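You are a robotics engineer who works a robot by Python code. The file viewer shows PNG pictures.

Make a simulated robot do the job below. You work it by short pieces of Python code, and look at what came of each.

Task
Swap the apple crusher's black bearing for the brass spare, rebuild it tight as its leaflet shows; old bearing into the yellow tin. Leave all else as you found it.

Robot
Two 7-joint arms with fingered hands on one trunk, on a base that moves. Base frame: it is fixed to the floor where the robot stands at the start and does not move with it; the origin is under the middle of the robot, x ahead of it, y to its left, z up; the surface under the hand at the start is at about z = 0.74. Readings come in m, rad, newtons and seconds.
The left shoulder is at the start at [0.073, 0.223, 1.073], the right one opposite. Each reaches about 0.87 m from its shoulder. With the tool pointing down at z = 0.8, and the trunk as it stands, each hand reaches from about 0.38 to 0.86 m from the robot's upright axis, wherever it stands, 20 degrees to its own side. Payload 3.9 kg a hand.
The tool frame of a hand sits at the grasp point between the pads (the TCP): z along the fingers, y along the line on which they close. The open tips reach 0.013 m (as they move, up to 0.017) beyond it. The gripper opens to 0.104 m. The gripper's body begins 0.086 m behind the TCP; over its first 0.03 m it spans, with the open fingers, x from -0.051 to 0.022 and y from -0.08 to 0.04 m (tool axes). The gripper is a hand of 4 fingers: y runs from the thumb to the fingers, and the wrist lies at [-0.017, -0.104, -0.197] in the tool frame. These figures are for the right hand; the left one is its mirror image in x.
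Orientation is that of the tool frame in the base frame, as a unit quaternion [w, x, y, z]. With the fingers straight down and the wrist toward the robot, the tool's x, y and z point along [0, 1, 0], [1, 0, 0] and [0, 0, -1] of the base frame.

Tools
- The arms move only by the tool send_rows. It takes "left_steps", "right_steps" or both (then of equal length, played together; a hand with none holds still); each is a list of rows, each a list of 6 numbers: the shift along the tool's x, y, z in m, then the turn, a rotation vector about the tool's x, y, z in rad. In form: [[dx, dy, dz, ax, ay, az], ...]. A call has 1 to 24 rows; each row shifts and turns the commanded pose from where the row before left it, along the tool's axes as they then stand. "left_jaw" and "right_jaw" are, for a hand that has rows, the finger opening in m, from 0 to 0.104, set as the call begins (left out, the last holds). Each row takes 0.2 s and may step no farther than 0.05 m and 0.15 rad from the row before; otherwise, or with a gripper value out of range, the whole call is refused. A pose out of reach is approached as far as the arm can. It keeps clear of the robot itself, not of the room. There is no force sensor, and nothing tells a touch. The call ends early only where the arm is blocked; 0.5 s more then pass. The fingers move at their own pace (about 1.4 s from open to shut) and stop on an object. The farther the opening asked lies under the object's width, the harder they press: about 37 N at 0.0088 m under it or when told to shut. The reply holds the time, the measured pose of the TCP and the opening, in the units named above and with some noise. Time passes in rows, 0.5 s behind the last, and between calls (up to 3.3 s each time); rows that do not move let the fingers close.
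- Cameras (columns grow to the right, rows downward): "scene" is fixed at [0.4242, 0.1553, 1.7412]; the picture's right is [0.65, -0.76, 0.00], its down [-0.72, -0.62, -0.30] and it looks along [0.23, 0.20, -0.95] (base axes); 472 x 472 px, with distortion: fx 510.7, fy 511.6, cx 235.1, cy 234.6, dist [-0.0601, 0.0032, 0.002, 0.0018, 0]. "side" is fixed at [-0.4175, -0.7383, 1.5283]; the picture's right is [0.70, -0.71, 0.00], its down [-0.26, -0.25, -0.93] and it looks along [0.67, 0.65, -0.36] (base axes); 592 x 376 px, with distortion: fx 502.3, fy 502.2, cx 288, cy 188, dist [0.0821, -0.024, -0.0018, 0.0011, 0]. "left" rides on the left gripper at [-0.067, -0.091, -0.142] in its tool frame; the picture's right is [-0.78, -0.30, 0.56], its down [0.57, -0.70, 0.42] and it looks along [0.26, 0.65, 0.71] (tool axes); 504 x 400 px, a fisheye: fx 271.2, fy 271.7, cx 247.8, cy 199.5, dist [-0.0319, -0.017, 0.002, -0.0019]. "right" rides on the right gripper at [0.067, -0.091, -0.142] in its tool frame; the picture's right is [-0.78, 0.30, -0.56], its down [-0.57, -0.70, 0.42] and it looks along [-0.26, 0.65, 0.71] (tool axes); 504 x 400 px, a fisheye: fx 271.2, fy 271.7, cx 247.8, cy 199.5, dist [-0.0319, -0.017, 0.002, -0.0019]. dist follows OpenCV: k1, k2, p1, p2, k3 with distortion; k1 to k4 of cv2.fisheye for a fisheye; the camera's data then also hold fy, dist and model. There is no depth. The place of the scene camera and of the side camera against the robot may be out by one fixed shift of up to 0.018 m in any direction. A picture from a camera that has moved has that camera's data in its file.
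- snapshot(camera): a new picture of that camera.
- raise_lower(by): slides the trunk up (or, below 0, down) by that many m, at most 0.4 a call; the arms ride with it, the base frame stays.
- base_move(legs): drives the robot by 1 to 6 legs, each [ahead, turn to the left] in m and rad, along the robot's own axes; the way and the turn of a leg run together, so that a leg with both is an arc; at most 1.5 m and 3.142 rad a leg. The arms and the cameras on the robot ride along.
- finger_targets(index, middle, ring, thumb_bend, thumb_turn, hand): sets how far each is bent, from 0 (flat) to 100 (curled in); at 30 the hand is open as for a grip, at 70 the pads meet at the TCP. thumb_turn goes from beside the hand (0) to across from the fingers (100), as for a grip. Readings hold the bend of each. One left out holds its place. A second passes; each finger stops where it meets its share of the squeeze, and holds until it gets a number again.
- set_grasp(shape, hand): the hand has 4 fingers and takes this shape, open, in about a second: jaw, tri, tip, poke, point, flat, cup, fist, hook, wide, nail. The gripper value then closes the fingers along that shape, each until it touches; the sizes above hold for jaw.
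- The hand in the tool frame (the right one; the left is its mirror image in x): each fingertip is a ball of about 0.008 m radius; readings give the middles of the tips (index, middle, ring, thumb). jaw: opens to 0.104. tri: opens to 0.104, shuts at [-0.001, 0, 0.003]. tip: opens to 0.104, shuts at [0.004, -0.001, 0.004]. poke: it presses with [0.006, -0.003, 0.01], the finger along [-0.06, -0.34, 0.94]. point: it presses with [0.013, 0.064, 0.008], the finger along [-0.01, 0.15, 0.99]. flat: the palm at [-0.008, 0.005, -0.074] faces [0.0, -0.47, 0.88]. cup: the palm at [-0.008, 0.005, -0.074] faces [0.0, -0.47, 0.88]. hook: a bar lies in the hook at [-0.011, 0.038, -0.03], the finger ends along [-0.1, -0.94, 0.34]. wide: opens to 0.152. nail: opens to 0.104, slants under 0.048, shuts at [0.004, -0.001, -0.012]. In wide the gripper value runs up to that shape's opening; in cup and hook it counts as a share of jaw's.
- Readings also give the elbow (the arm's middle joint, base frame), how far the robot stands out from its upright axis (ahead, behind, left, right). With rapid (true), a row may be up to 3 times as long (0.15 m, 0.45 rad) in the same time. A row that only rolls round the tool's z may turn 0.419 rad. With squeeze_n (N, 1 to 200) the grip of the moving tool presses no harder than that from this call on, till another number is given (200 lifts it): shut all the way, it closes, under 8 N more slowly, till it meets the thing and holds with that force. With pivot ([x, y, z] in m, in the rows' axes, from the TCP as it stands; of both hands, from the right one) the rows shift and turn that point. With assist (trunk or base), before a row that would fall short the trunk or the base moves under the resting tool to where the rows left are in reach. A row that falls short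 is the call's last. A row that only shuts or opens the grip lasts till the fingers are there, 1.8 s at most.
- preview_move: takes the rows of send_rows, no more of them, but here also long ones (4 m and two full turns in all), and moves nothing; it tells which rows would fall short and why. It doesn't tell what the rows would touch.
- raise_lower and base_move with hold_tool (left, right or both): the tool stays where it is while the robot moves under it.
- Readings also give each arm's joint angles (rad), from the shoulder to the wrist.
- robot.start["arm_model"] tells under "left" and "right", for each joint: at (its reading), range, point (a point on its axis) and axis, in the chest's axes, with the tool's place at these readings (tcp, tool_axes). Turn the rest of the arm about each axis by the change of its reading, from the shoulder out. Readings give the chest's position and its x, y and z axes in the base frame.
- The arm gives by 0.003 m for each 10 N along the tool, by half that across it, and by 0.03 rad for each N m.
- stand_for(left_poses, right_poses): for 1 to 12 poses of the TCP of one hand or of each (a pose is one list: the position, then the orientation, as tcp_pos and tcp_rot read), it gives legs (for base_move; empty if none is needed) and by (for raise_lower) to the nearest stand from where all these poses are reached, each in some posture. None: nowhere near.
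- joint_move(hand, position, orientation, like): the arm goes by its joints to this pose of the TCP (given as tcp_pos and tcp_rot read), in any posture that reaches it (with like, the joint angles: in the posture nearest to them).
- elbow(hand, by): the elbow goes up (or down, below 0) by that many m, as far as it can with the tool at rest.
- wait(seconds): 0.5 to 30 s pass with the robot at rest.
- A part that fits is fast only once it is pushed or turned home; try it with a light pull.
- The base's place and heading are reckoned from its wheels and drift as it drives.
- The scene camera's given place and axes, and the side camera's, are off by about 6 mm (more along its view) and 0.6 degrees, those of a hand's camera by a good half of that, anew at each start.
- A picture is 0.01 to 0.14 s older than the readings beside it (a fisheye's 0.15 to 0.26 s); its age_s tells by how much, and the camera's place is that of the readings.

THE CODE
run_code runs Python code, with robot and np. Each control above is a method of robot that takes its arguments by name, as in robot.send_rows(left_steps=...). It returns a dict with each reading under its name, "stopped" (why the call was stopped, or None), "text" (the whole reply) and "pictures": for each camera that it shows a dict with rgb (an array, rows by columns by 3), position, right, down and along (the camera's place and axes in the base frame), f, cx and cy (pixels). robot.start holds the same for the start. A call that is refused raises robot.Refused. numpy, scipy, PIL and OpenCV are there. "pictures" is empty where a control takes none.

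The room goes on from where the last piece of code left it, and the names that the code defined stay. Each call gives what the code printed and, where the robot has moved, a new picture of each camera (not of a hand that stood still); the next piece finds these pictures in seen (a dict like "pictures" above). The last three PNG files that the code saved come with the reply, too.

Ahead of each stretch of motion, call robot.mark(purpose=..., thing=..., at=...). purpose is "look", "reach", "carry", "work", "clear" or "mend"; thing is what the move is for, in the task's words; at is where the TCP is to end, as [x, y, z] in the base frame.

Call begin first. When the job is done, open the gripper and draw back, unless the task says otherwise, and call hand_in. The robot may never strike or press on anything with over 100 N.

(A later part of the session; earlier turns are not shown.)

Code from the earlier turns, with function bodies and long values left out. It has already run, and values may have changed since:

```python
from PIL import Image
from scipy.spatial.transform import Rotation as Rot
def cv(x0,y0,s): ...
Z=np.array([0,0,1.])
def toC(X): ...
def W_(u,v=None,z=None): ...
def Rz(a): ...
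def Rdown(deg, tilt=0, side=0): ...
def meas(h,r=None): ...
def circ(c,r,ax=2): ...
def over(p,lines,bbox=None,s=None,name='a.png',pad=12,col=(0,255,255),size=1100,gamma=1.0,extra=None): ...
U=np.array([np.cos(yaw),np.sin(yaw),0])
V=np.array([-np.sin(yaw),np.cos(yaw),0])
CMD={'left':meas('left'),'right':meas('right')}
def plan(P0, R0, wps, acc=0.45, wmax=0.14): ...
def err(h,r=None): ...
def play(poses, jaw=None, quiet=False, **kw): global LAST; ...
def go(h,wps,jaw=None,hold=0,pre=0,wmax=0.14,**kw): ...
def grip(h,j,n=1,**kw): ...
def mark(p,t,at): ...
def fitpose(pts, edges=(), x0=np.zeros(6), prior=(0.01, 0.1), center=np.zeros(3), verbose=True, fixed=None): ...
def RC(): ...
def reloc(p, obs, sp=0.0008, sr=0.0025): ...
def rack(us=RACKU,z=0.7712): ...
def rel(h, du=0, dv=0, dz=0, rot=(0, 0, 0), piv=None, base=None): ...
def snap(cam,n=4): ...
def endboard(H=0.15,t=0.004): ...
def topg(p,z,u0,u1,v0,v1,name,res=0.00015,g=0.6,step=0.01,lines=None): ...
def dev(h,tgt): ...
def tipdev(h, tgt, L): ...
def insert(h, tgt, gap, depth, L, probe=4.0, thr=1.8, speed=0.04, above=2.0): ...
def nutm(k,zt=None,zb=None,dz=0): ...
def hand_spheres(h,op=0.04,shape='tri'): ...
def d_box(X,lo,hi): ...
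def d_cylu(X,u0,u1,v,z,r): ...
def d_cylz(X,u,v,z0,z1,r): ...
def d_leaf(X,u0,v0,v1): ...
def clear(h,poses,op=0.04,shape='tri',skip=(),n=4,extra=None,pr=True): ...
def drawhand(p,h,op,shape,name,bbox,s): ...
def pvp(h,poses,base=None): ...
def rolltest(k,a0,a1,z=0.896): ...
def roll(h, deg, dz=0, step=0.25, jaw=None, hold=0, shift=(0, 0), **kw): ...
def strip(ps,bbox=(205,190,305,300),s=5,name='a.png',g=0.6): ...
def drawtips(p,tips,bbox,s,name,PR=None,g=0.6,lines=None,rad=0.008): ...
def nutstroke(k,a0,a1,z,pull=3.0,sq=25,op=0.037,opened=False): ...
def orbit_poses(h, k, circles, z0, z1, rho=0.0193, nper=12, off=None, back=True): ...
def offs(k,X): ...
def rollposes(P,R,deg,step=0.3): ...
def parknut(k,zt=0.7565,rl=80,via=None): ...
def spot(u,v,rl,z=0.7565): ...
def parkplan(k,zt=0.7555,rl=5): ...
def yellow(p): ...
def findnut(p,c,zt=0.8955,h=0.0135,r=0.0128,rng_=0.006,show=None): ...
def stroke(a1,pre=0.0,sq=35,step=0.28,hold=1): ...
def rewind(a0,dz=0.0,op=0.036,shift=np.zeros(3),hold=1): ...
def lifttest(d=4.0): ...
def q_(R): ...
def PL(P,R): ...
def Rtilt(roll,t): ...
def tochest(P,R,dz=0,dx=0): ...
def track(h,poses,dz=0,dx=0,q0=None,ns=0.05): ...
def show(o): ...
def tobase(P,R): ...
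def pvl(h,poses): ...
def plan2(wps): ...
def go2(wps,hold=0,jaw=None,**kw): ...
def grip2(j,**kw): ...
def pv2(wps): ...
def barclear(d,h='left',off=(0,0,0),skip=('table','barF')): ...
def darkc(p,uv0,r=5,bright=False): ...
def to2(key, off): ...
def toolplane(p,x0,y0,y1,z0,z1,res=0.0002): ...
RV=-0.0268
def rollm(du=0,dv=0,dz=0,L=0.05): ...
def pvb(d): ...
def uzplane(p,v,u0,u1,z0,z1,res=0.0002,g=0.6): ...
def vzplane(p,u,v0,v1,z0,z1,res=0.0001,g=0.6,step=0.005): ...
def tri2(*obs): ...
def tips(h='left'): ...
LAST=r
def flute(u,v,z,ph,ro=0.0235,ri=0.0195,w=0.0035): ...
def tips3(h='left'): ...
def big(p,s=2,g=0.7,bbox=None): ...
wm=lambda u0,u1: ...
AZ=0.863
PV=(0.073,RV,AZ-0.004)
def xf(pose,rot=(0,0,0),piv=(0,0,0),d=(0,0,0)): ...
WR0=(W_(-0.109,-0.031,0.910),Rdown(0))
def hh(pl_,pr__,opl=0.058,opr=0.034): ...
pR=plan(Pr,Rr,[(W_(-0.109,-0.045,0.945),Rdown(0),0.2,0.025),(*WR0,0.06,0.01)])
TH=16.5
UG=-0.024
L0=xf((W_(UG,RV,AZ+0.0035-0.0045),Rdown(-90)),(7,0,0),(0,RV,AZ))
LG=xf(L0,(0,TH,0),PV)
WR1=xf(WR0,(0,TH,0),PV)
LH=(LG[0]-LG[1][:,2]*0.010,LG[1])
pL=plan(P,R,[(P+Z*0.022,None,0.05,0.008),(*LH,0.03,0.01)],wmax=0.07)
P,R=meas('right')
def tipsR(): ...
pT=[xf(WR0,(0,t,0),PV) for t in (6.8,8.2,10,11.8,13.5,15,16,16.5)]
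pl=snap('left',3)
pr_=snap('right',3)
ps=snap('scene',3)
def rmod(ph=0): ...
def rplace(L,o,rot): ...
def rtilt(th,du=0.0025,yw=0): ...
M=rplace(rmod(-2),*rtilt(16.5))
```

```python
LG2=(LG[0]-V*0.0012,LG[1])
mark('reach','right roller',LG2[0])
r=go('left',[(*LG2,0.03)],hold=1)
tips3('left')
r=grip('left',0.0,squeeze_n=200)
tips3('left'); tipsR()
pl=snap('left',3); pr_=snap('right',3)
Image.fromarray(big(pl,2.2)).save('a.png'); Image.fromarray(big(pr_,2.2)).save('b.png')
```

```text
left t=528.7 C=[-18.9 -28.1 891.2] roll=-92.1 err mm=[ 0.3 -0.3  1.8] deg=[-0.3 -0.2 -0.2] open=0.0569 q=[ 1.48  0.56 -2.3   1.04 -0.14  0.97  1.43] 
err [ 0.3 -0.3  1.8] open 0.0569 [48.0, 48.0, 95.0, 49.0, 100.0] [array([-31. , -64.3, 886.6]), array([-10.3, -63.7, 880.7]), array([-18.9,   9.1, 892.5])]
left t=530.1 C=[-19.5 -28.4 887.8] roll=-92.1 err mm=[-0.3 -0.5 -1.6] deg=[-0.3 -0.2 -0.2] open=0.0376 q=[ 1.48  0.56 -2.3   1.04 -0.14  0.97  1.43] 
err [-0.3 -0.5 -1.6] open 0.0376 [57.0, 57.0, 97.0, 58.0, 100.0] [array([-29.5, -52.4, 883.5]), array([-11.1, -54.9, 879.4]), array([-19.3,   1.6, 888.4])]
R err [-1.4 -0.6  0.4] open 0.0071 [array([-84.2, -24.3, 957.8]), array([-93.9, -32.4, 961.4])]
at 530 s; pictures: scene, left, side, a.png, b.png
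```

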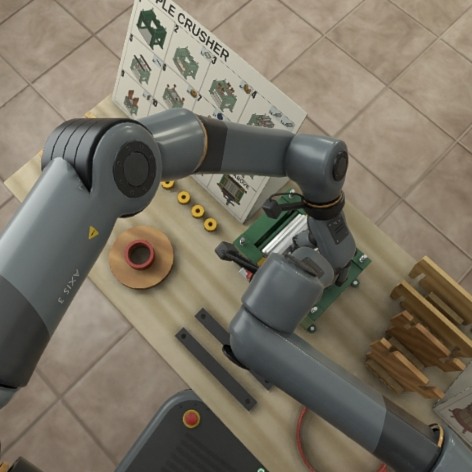

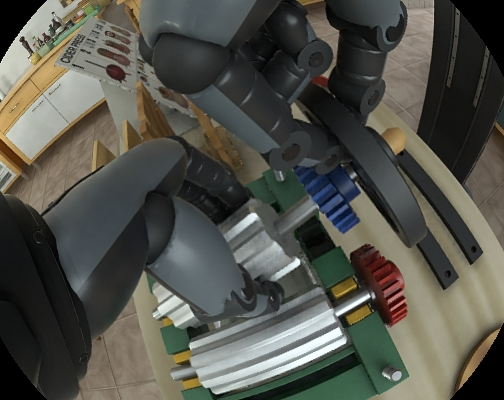

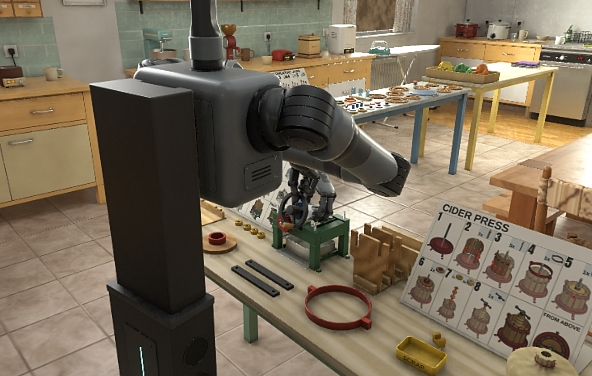

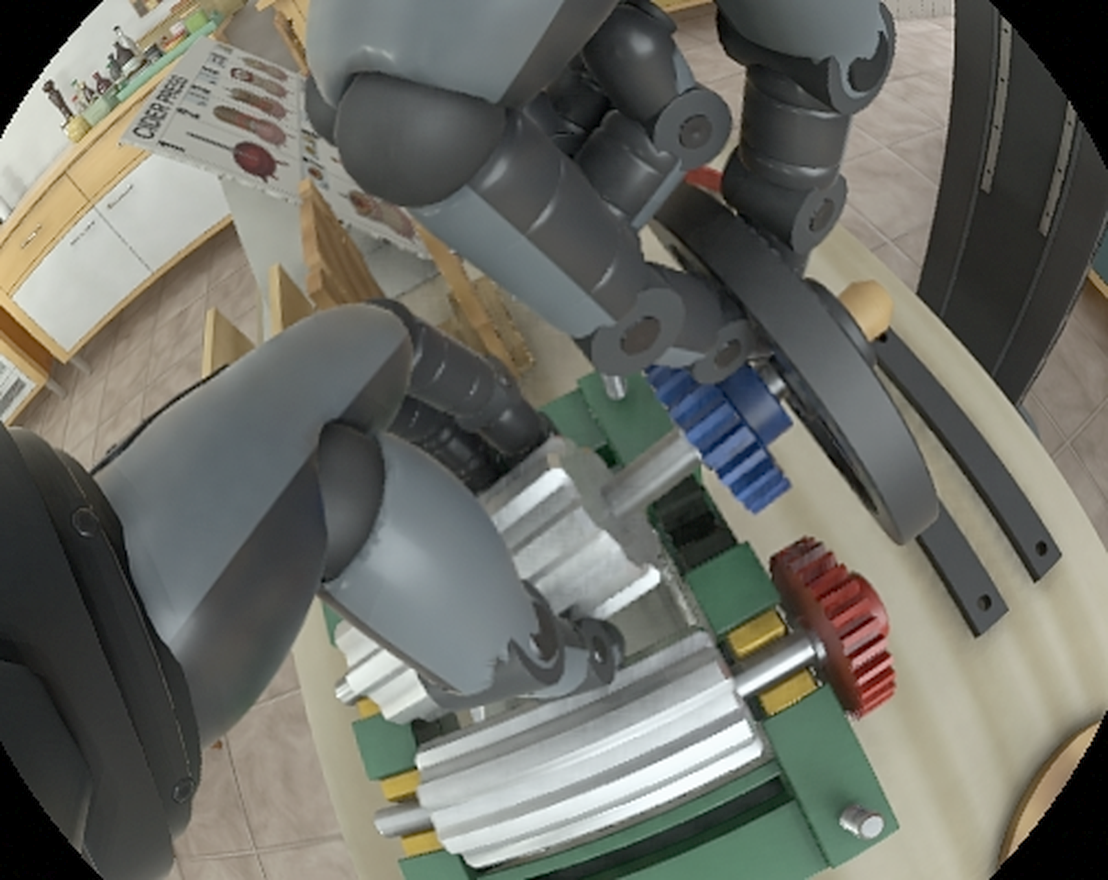

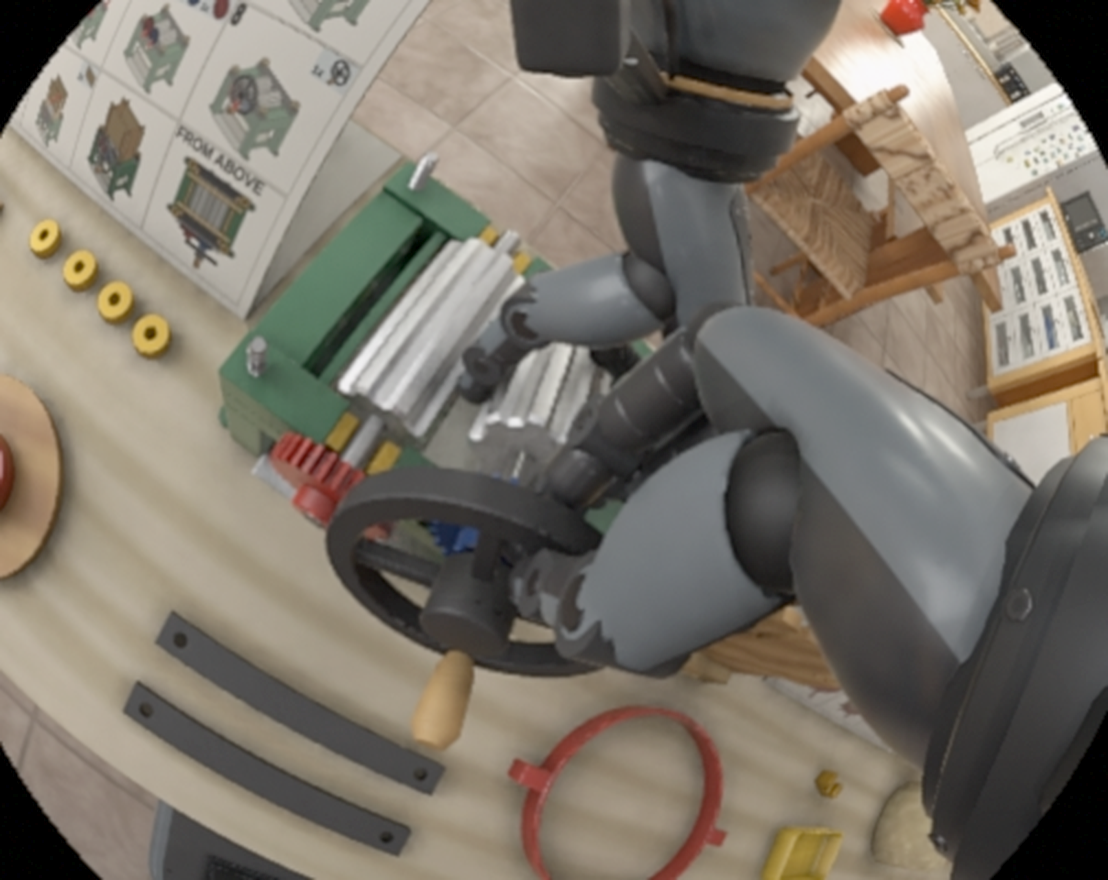

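```python
def Opose(o,rot):  # object pose in base frame
    return W_(o), RC()@(rot.as_matrix() if isinstance(rot,Rot) else rot)
def ORot(roll=0,th=0,yw=0): return Rot.from_euler('ZYX',[yw,th,roll],degrees=True)
o0,rv0=rtilt(16.4,0.0025,0.7); O0=Opose(o0,ORot(0,16.4,0.7))
def hold_rel(O): return {h:(O[1].T@(CMD[h][0]-O[0]),O[1].T@CMD[h][1]) for h in ('left','right')}
HR=hold_rel(O0); HR0=dict(HR); CMD0=dict(CMD)
def hands(Os,HR_=None):
    H=HR_ or HR
    return {h:[(O[0]+O[1]@H[h][0],O[1]@H[h][1]) for O in Os] for h in H}
def omod(O,L): return [toC(O[0]+l@O[1].T) for l in L]
print(o0)
Oa=Opose((0.0005,RV-0.0005,0.904),ORot(0,7,0.3))
Ob=Opose((0,RV+0.004,0.927),ORot(-2,0,0))
Oc=Opose((0,0.074,0.927),ORot(-20,0,0))
Od=Opose((0,0.075,0.905),ORot(-20,0,0))
Os=plan(*O0,[(*Oa,0.03,0.006),(*Ob,0.05,0.012),(*Oc,0.09,0.012),(*Od,0.04,0.01)],wmax=0.045)
d=hands(Os); print(len(Os))
for O in Os:
    c=lambda u: (toC(O[0]+O[1]@np.array([u,0,0]))*1000).round(1)
    print(c(-0.085),c(0.049),c(0.07))
clear('left',d['left'],0.038); clear('right',d['right'],0.008)
_=pvb(d)
```

```text
[ 0.0065 -0.0276  0.8827]
16
[-77.5 -28.4 908.7] [ 52.5 -27.  876.3] [ 72.9 -26.8 871.2]
[-79.9 -28.2 910.7] [ 51.4 -27.  883.9] [ 72.  -26.9 879.7]
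[-82.1 -27.9 912.7] [ 50.2 -27.  891.5] [ 71.  -26.9 888.2]
[-83.8 -27.3 915.4] [ 49.3 -26.6 899.9] [ 70.2 -26.5 897.4]
[-84.5 -25.8 919.4] [ 49.2 -25.4 909.4] [ 70.1 -25.3 907.9]
[-84.8 -23.3 923.6] [ 49.1 -23.2 919.1] [ 70.1 -23.1 918.4]
[-85.  -15.8 926.7] [ 49.  -15.8 926.3] [ 70.  -15.8 926.2]
[-85.   -2.8 927. ] [ 49.   -2.8 927. ] [ 70.   -2.8 927. ]
[-85.   10.5 927. ] [ 49.   10.5 927. ] [ 70.   10.5 927. ]
[-85.   23.9 927. ] [ 49.   23.9 927. ] [ 70.   23.9 927. ]
[-85.   37.3 927. ] [ 49.   37.3 927. ] [ 70.   37.3 927. ]
[-85.   50.6 927. ] [ 49.   50.6 927. ] [ 70.   50.6 927. ]
[-85.   64.  926.9] [ 49.   64.  926.9] [ 70.   64.  926.9]
[-85.   73.5 920.3] [ 49.   73.5 920.3] [ 70.   73.5 920.3]
[-85.   74.7 912.2] [ 49.   74.7 912.2] [ 70.   74.7 912.2]
[-85.  75. 905.] [ 49.  75. 905.] [ 70.  75. 905.]
clear: rollR -1mm(row 0, z4) | rollL 6mm(row 0, z3) | frame 11mm(row 0, z4) | red 37mm(row 15, z4)
clear: wheel 34mm(row 2, z4) | blue 58mm(row 0, z4) | red 61mm(row 15, z4) | rollR 63mm(row 0, z4)
16 rows: every row is in reach
left
at 530 s; pictures: scene, side
```

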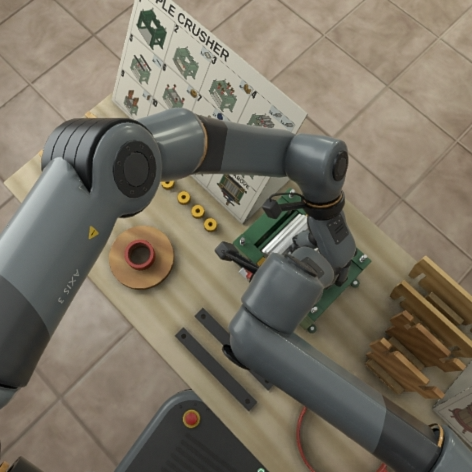

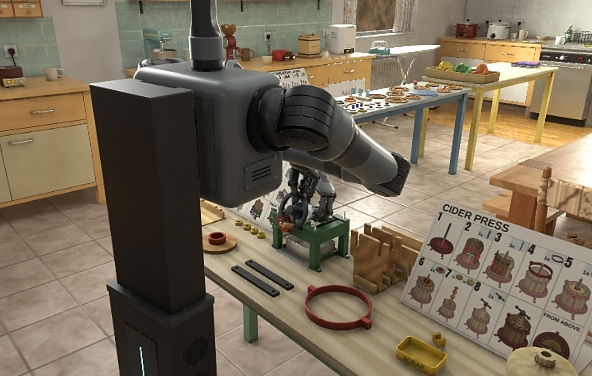

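```python
Ob=Opose((0,RV,0.922),ORot(0,0,0))
Os=plan(*O0,[(*Oa,0.03,0.006),(*Ob,0.04,0.012)],wmax=0.045)
d=hands(Os+Os[-1:]); OC=Ob
mark('carry','right roller',hands([Od])['left'][0][0])
r=play(d)
tips3('left'); tipsR()
pl=snap('left',3); pr_=snap('right',3)
M=omod(OC,rmod(-14))
_=over(pl,M,name='a.png',gamma=0.6,pad=50); _=over(pr_,M,name='b.png',gamma=0.6,pad=50)
```

```text
left t=532.2 C=[-24.6 -25.8 921.1] roll=-90.8 err mm=[ 1.9  1.  -0.1] deg=[-0.2 -0.3 -0.1] open=0.0329 q=[ 1.54  0.83 -2.18  1.46 -0.41  0.6   1.46] 
right t=532.2 C=[-109.9  -29.   970.9] roll=-1.3 err mm=[1.5 0.  1.6] deg=[ 0.1 -0.8 -0.6] open=0.0076 q=[ 0.94  0.36 -1.48  1.98  0.3  -1.8   1.91] 
err [ 1.9  1.  -0.1] open 0.0329 [57.0, 57.0, 100.0, 60.0, 100.0] [array([-33.2, -49.7, 914. ]), array([-13.9, -51.8, 914.3]), array([-24.3,   4.2, 921.9])]
R err [1.5 0.  1.6] open 0.0076 [array([-105.2,  -21.8,  970.1]), array([-113.7,  -29.9,  970.5])]
a.png left cv(102,42,2)
b.png right cv(91,85,4)
at 532 s; pictures: scene, right, left, side, a.png, b.png
```

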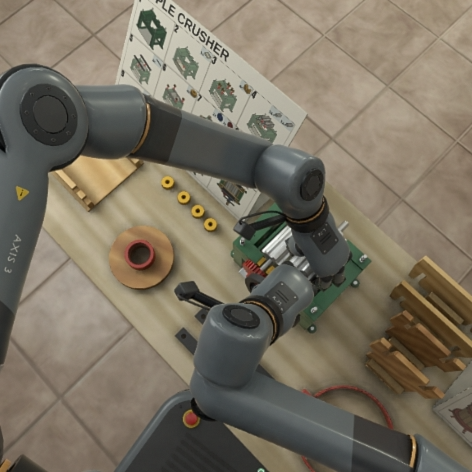

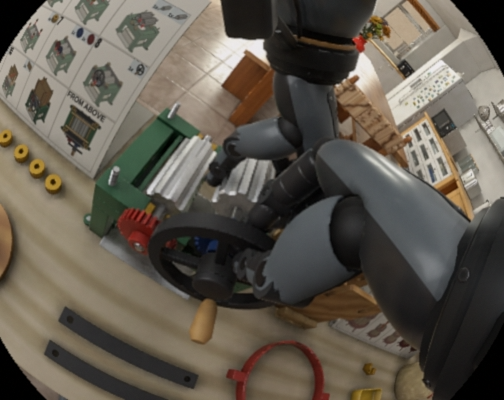

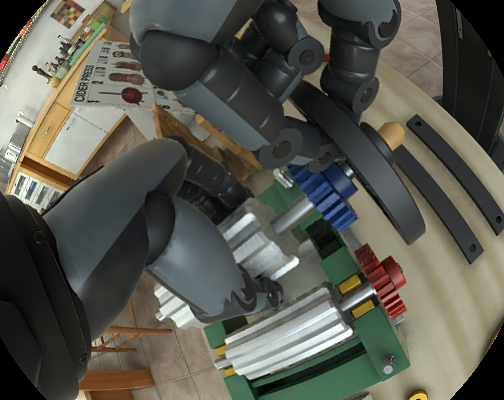

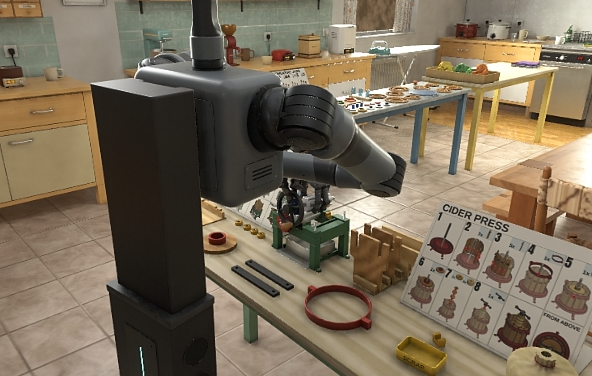

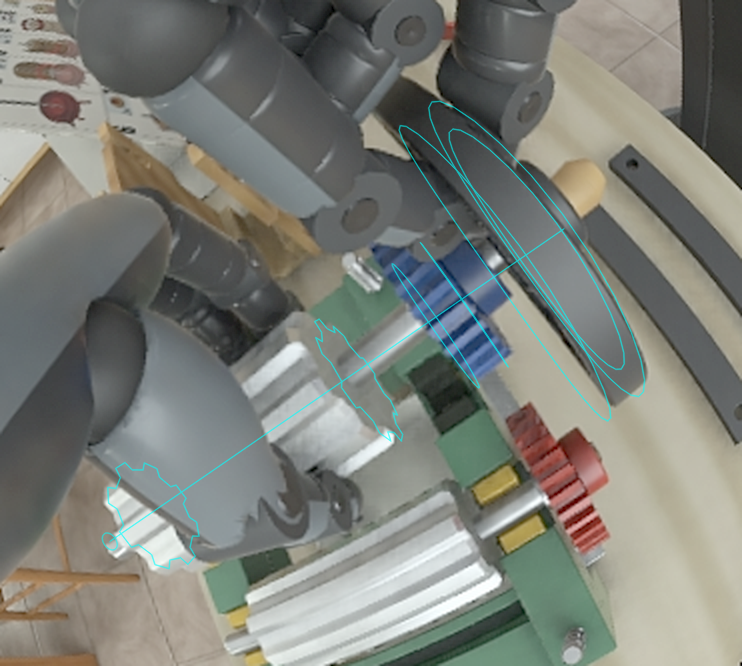

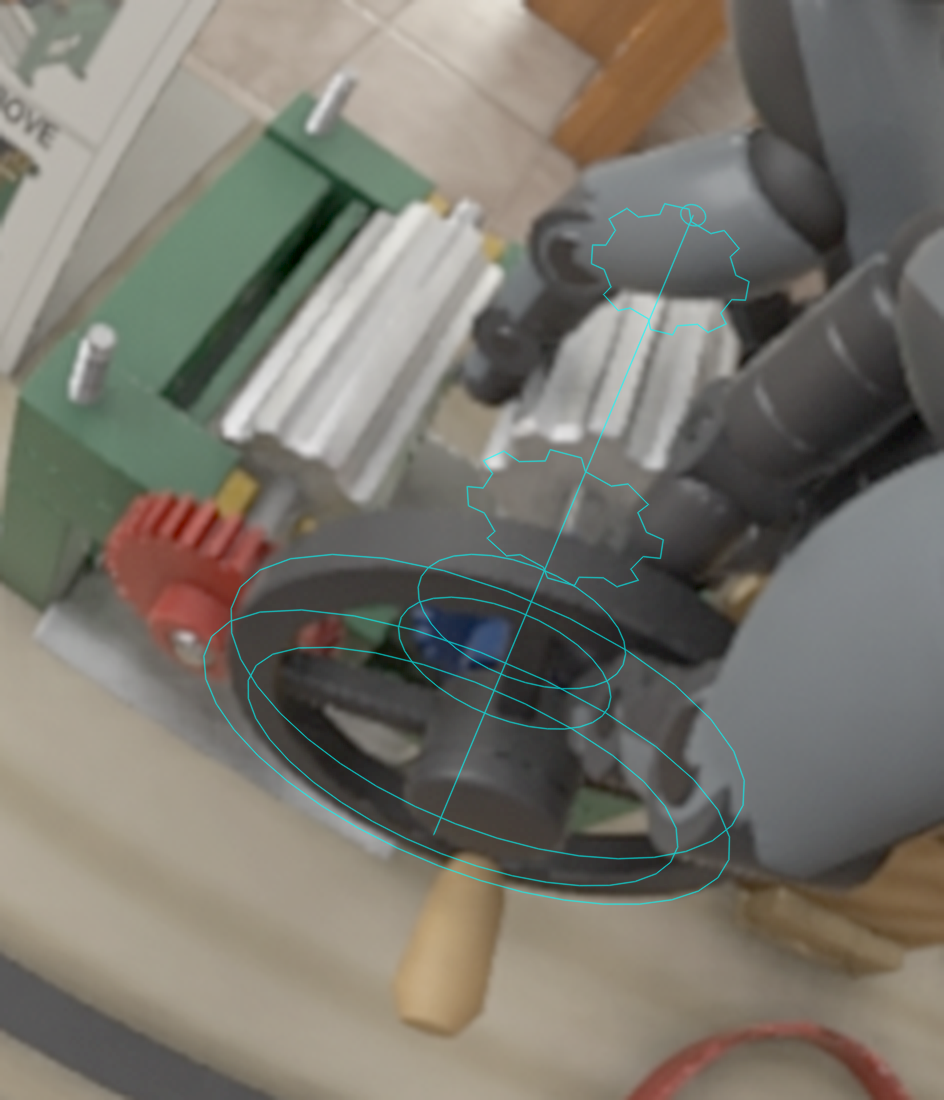

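```python
ps=snap('scene',4); pd=snap('side',4)
_=over(ps,M,name='a.png',gamma=0.7,pad=15); _=over(pd,M,name='b.png',gamma=0.6,pad=12)
_=over(pl,M,name='c.png',gamma=0.6,bbox=(140,60,440,350),s=4)
```

```text
a.png scene cv(228,205,7)
b.png side cv(263,179,13)
c.png left cv(140,60,4)
at 532 s; pictures: a.png, b.png, c.png
```

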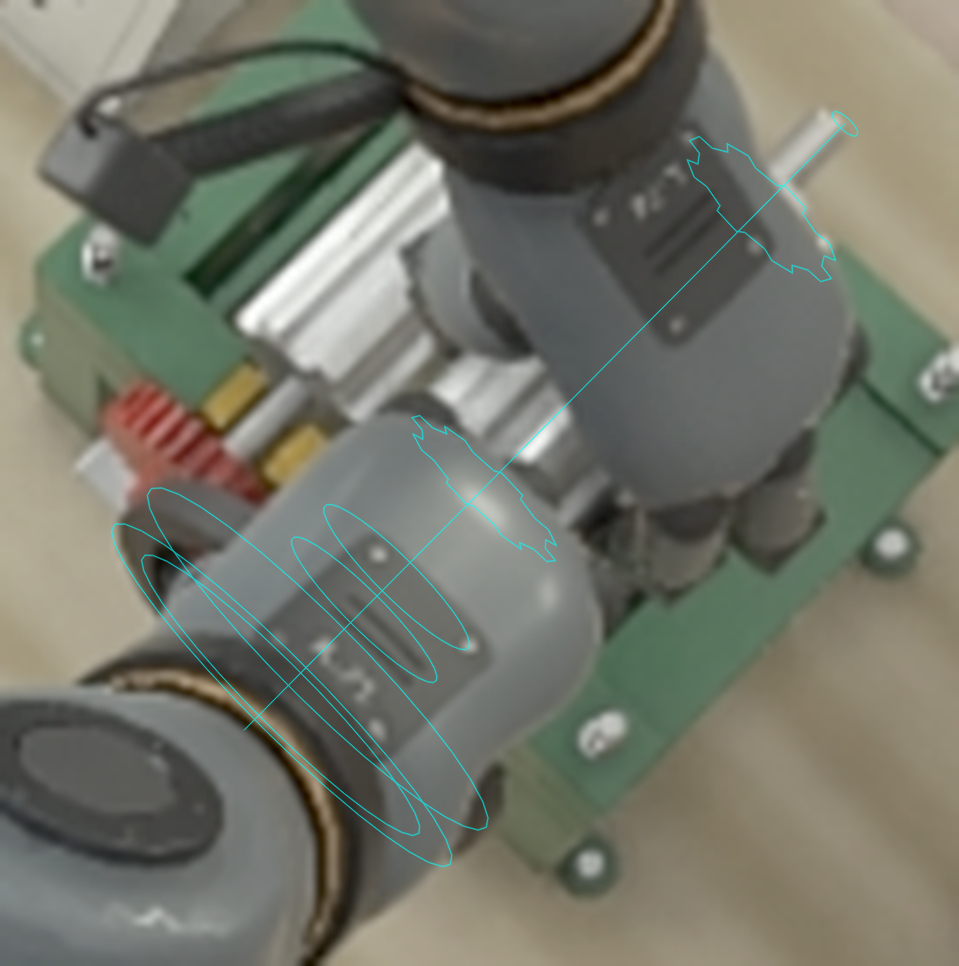

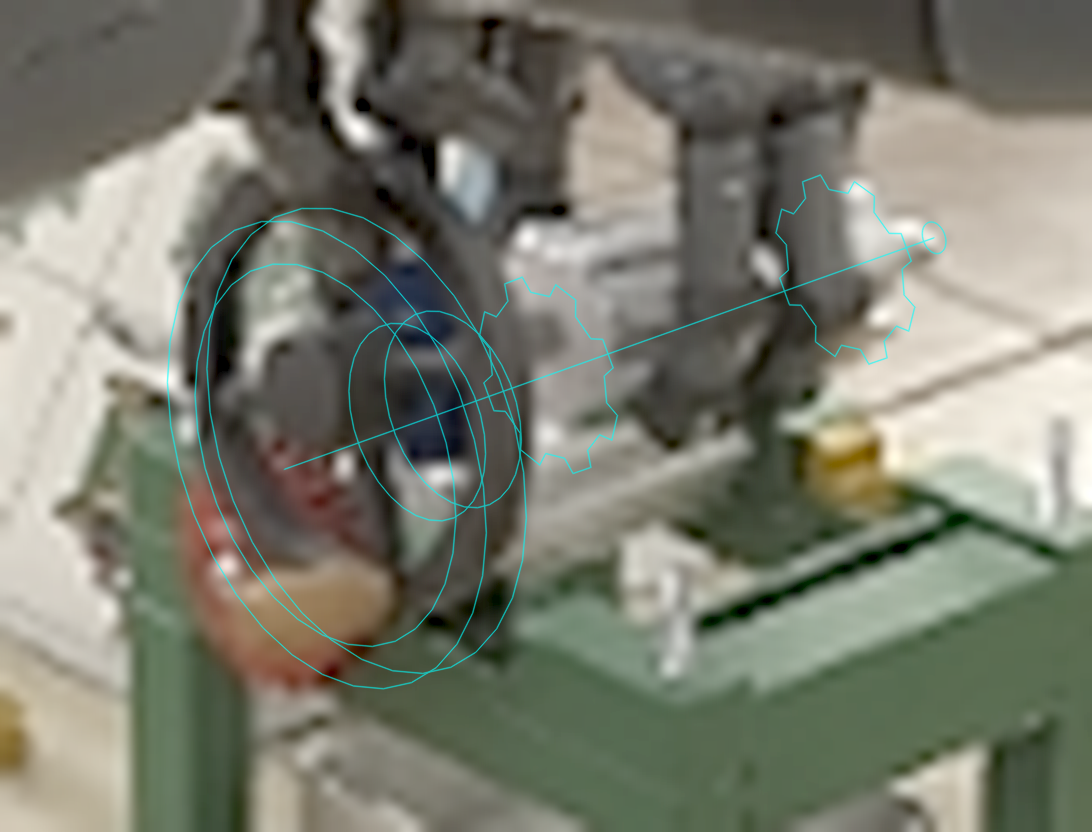

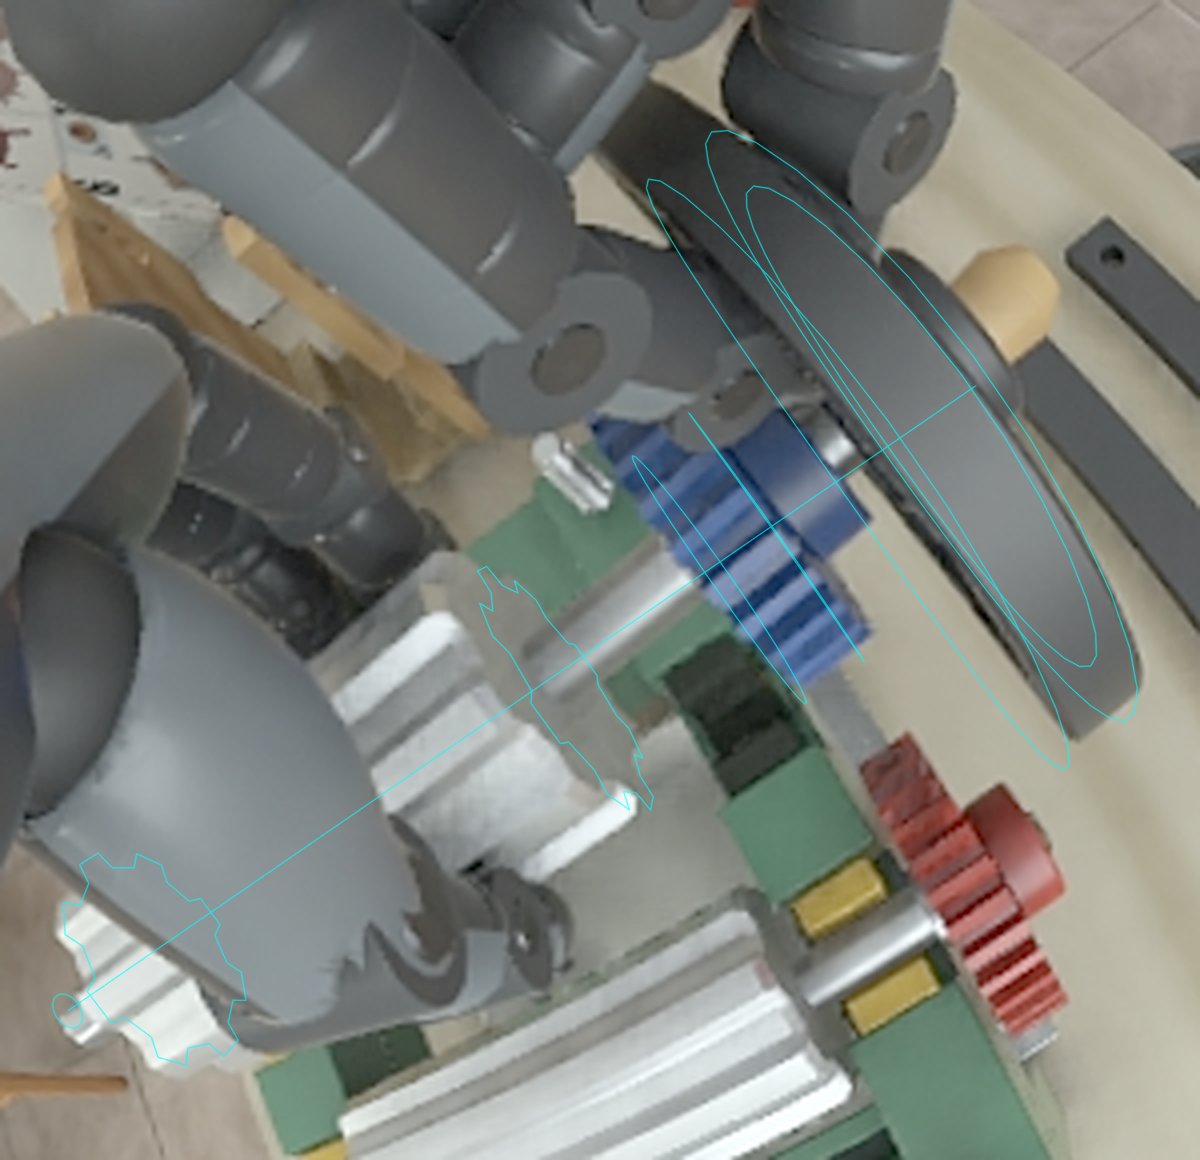

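```python
cl=cv(140,60,4); cs=cv(228,205,7); cd=cv(263,179,13); cr=cv(91,85,4)
A_=np.array
pts=[(pl,cl(533,670),A_([-0.049,0,0])),(pl,cl(76,1030),A_([0.080,0,0])),(ps,cs(832,120),A_([0.080,0,0])),(pd,cd(925,232),A_([0.080,0,0]))]
ax=(A_([0.1,0,0]),A_([-0.16,0,0]))
ed=[(pl,cl(832,440),*ax),(pl,cl(680,572),*ax),(ps,cs(785,175),*ax),(pd,cd(300,385),*ax),(pr_,cr(485,815),*ax),(pr_,cr(578,497),*ax)]
o,Q=fitpose(pts,ed,center=A_([0,RV,0.922]),prior=(0.01,A_([1e-4,0.1,0.1])))
O=Opose(o,Q); M=omod(O,rmod(-14))
_=over(pl,M,name='a.png',gamma=0.6,bbox=(140,60,440,350),s=3.5); _=over(pr_,M,name='b.png',gamma=0.6,pad=30); _=over(pd,M,name='c.png',gamma=0.6,pad=12)
```

```text
pos [  0.3 -24.7 928.2] rot deg [0.   5.29 1.17] sd [0.3 0.3 0.5] [0.  0.3 0.1] res [ 1.5  2.1  0.  -0.9 -0.  -0.7 -0.2  0.4 -0.9 -1.6  1.1 -0.5  1.4 -1.5]
a.png left cv(140,60,3.5)
b.png right cv(115,102,4)
c.png side cv(263,177,13)
at 532 s; pictures: a.png, b.png, c.png
```

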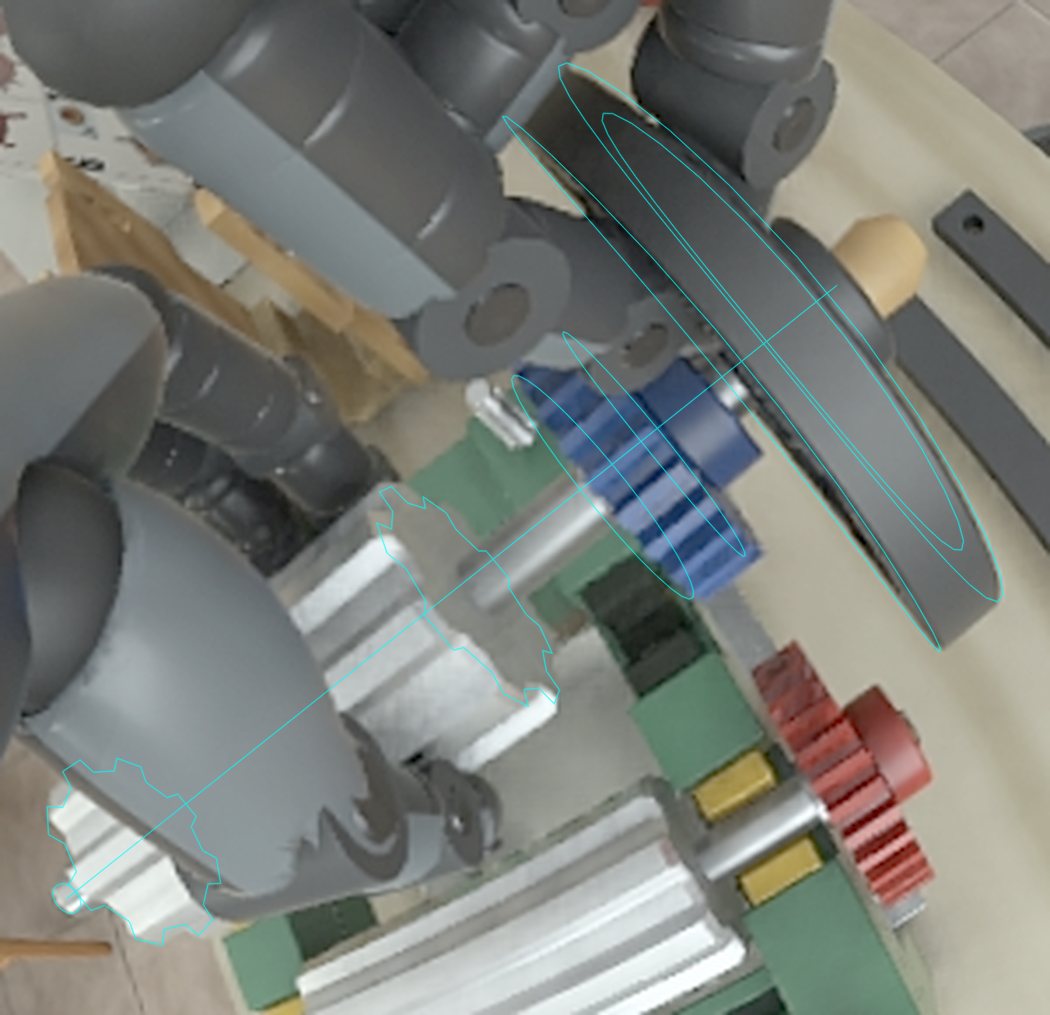

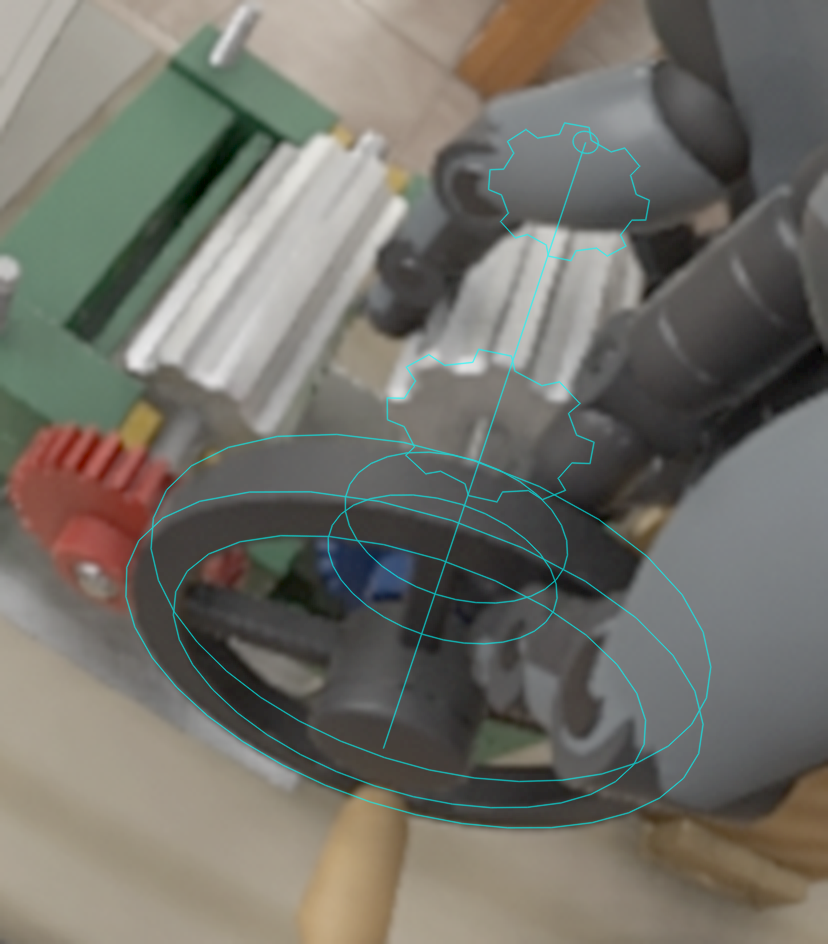

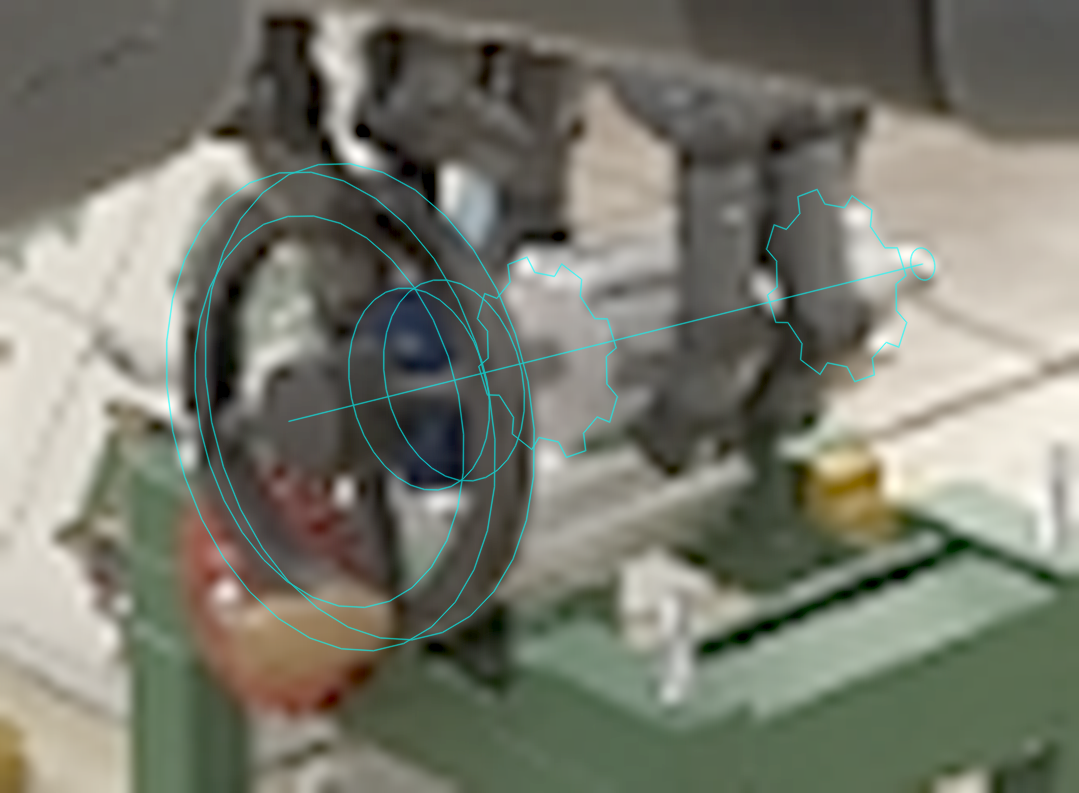

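```python
OC=Opose((0.0003,-0.0247,0.9275),ORot(0,4.5,1.2))
# hands relative to the roller: commanded poses
HR=hold_rel(OC)
Pm,Rm=meas('left'); TL=np.array([OC[1].T@(Pm+Rm@np.array(LAST['left_fingertips'][i])-OC[0]) for i in (0,1,3)]); print((TL*1000).round(1))
for ro in (-18,-22,-26):
  for z in (0.891,0.893,0.895):
    O=Opose((0,0.075,z),ORot(ro,0,0)); T=toC(O[0]+TL@O[1].T)
    dl=np.hypot(T[:2,1]-0.0268,T[:2,2]-0.863)-0.0315
    dd=np.hypot(max(T[2,1]-0.098,0),T[2,2]-0.865)-0.008
    print(ro,z,(dl*1000).round(1),round(dd*1000,1),(T[2]*1000).round(1))
Oc=Opose((0,0.074,0.928),ORot(-22,0,0)); Od=Opose((0,0.075,0.906),ORot(-22,0,0))
Os=plan(*OC,[(*Oc,0.08,0.012),(*Od,0.04,0.01)],wmax=0.05)
d=hands(Os+Os[-1:]); clear('left',d['left'],0.034); clear('right',d['right'],0.008); _=pvb(d)
```

```text
[[-32.9 -24.3 -16.1]
 [-13.6 -26.8 -14.3]
 [-23.5  29.4  -7.5]]
-18 0.891 [-3.  -2.3] 2.1 [-23.5 100.7 874.8]
-18 0.893 [-1.6 -0.8] 4.1 [-23.5 100.7 876.8]
-18 0.895 [-0.1  0.9] 6.0 [-23.5 100.7 878.8]
-22 0.891 [-1.9 -0.9] 0.2 [-23.5  99.5 873. ]
-22 0.893 [-0.4  0.8] 2.1 [-23.5  99.5 875. ]
-22 0.895 [1.2 2.5] 4.1 [-23.5  99.5 877. ]
-26 0.891 [-0.6  0.8] -1.6 [-23.5  98.2 871.4]
-26 0.893 [1.  2.5] 0.4 [-23.5  98.2 873.4]
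-26 0.895 [2.6 4.2] 2.4 [-23.5  98.2 875.4]
clear: rollL 7mm(row 10, z4) | frame 17mm(row 10, z3) | rollR 18mm(row 1, z4) | red 35mm(row 10, z4)
clear: wheel 39mm(row 0, z4) | red 50mm(row 10, z4) | frame 63mm(row 10, z4) | blue 70mm(row 0, z4)
12 rows: right hand would fall short: row 9, 10, 11 (row 9: the arm would meet the robot's body; short by 0.005 m and 0.017 rad; the last pose is in reach with the trunk moved by -0.05 m; with assist the robot looks for a place from which the rows are in reach)
left
at 532 s; pictures: scene, side
```

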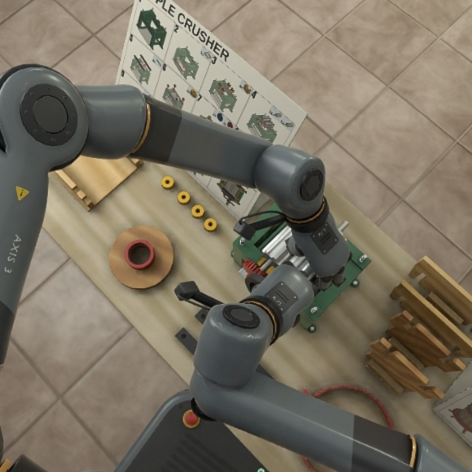

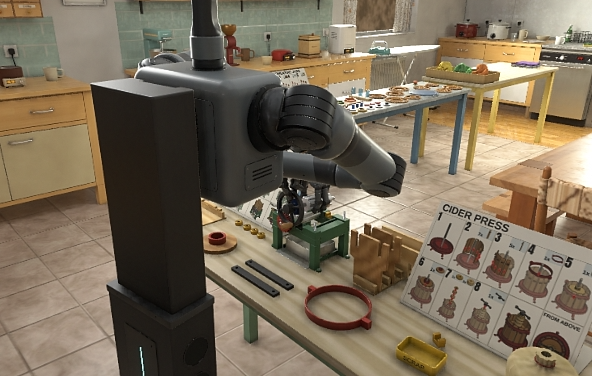

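```python
RR0=CMD['right'][1]
def hands2(Os,k=0.35):
    d=hands(Os); out=[]
    for (P,R) in d['right']:
        rv=Rot.from_matrix(R@RR0.T).as_rotvec(); a=rv@U
        Rn=Rot.from_rotvec(rv-(1-k)*a*U).as_matrix()@RR0
        pp=np.array([0.004,0,-0.004]); out.append((P+R@pp-Rn@pp,Rn))
    d['right']=out; return d
Oc=Opose((0,0.074,0.928),ORot(-24,0,0)); Od=Opose((0,0.075,0.906),ORot(-24,0,0)); Oe=Opose((0,0.075,0.892),ORot(-24,0,0))
Os=plan(*OC,[(*Oc,0.08,0.012),(*Oe,0.04,0.01)],wmax=0.05)
d=hands2(Os+Os[-1:]); print([hh(a,b,0.034,0.008)[0] for a,b in zip(d['left'],d['right'])]); _=pvb(d)
```

```text
[np.float64(20.2), np.float64(20.5), np.float64(20.4), np.float64(19.9), np.float64(19.4), np.float64(19.0), np.float64(18.6), np.float64(18.3), np.float64(18.1), np.float64(18.0), np.float64(18.0), np.float64(18.0), np.float64(18.0), np.float64(18.0)]
14 rows: every row is in reach
left
at 532 s; pictures: scene, side
```

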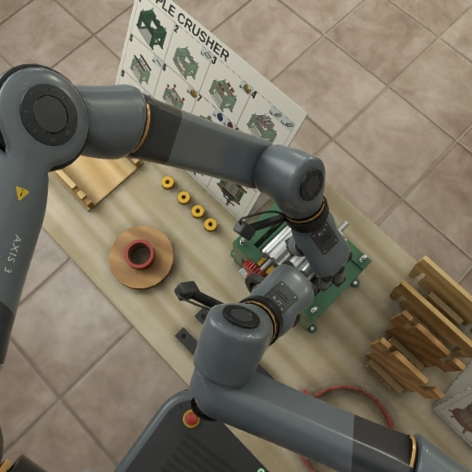

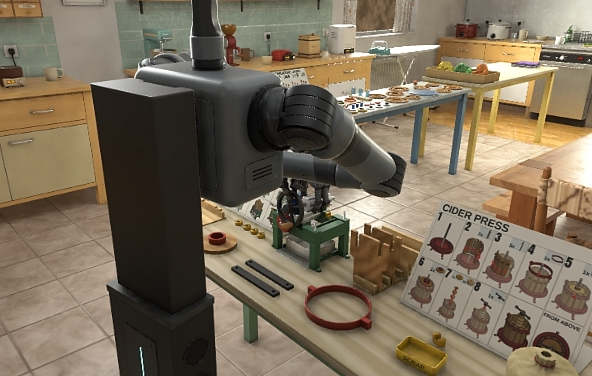

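```python
OC_over=OC; CMD_over=dict(CMD)
Od=Opose((0,0.0745,0.908),ORot(-24,0,0))
Os=plan(*OC,[(*Oc,0.08,0.012),(*Od,0.04,0.01)],wmax=0.05)
d=hands2(Os+Os[-1:]); r=play(d); OC=Od
tips3('left'); tipsR()
pl=snap('left',3); pr_=snap('right',3); ps=snap('scene',3); pd=snap('side',3)
M=omod(OC,rmod(-14))
_=over(pl,M,name='a.png',gamma=0.6,bbox=(130,60,470,390),s=3.2); _=over(pr_,M,name='b.png',gamma=0.6,pad=50); _=over(ps,M,name='c.png',gamma=0.7,pad=25)
```

```text
left t=535.0 C=[-25.3  72.3 899.7] roll=-91.6 err mm=[ 1.   2.6 -1.2] deg=[-0.1 -0.1 -0.2] open=0.0321 q=[ 1.1   1.03 -1.87  1.24 -0.12  0.96  0.82] 
right t=535.0 C=[-114.3   85.7  937.4] roll=-0.8 err mm=[ 0.4 -1.1 -0.1] deg=[-0.1 -0.8 -0.3] open=0.0074 q=[ 1.24 -0.12 -1.66  1.37  0.58 -1.71  2.  ] 
err [ 1.   2.6 -1.2] open 0.0321 [58.0, 57.0, 100.0, 60.0, 100.0] [array([-34.6,  47.7, 902.2]), array([-14.7,  47.1, 903.7]), array([-24. , 100.4, 888.5])]
R err [ 0.4 -1.1 -0.1] open 0.0074 [array([-110.3,   93.1,  935.2]), array([-118. ,   85.6,  938.8])]
a.png left cv(130,60,3.2)
b.png right cv(107,85,3)
c.png scene cv(176,159,7)
at 535 s; pictures: scene, right, left, side, a.png, b.png, c.png
```

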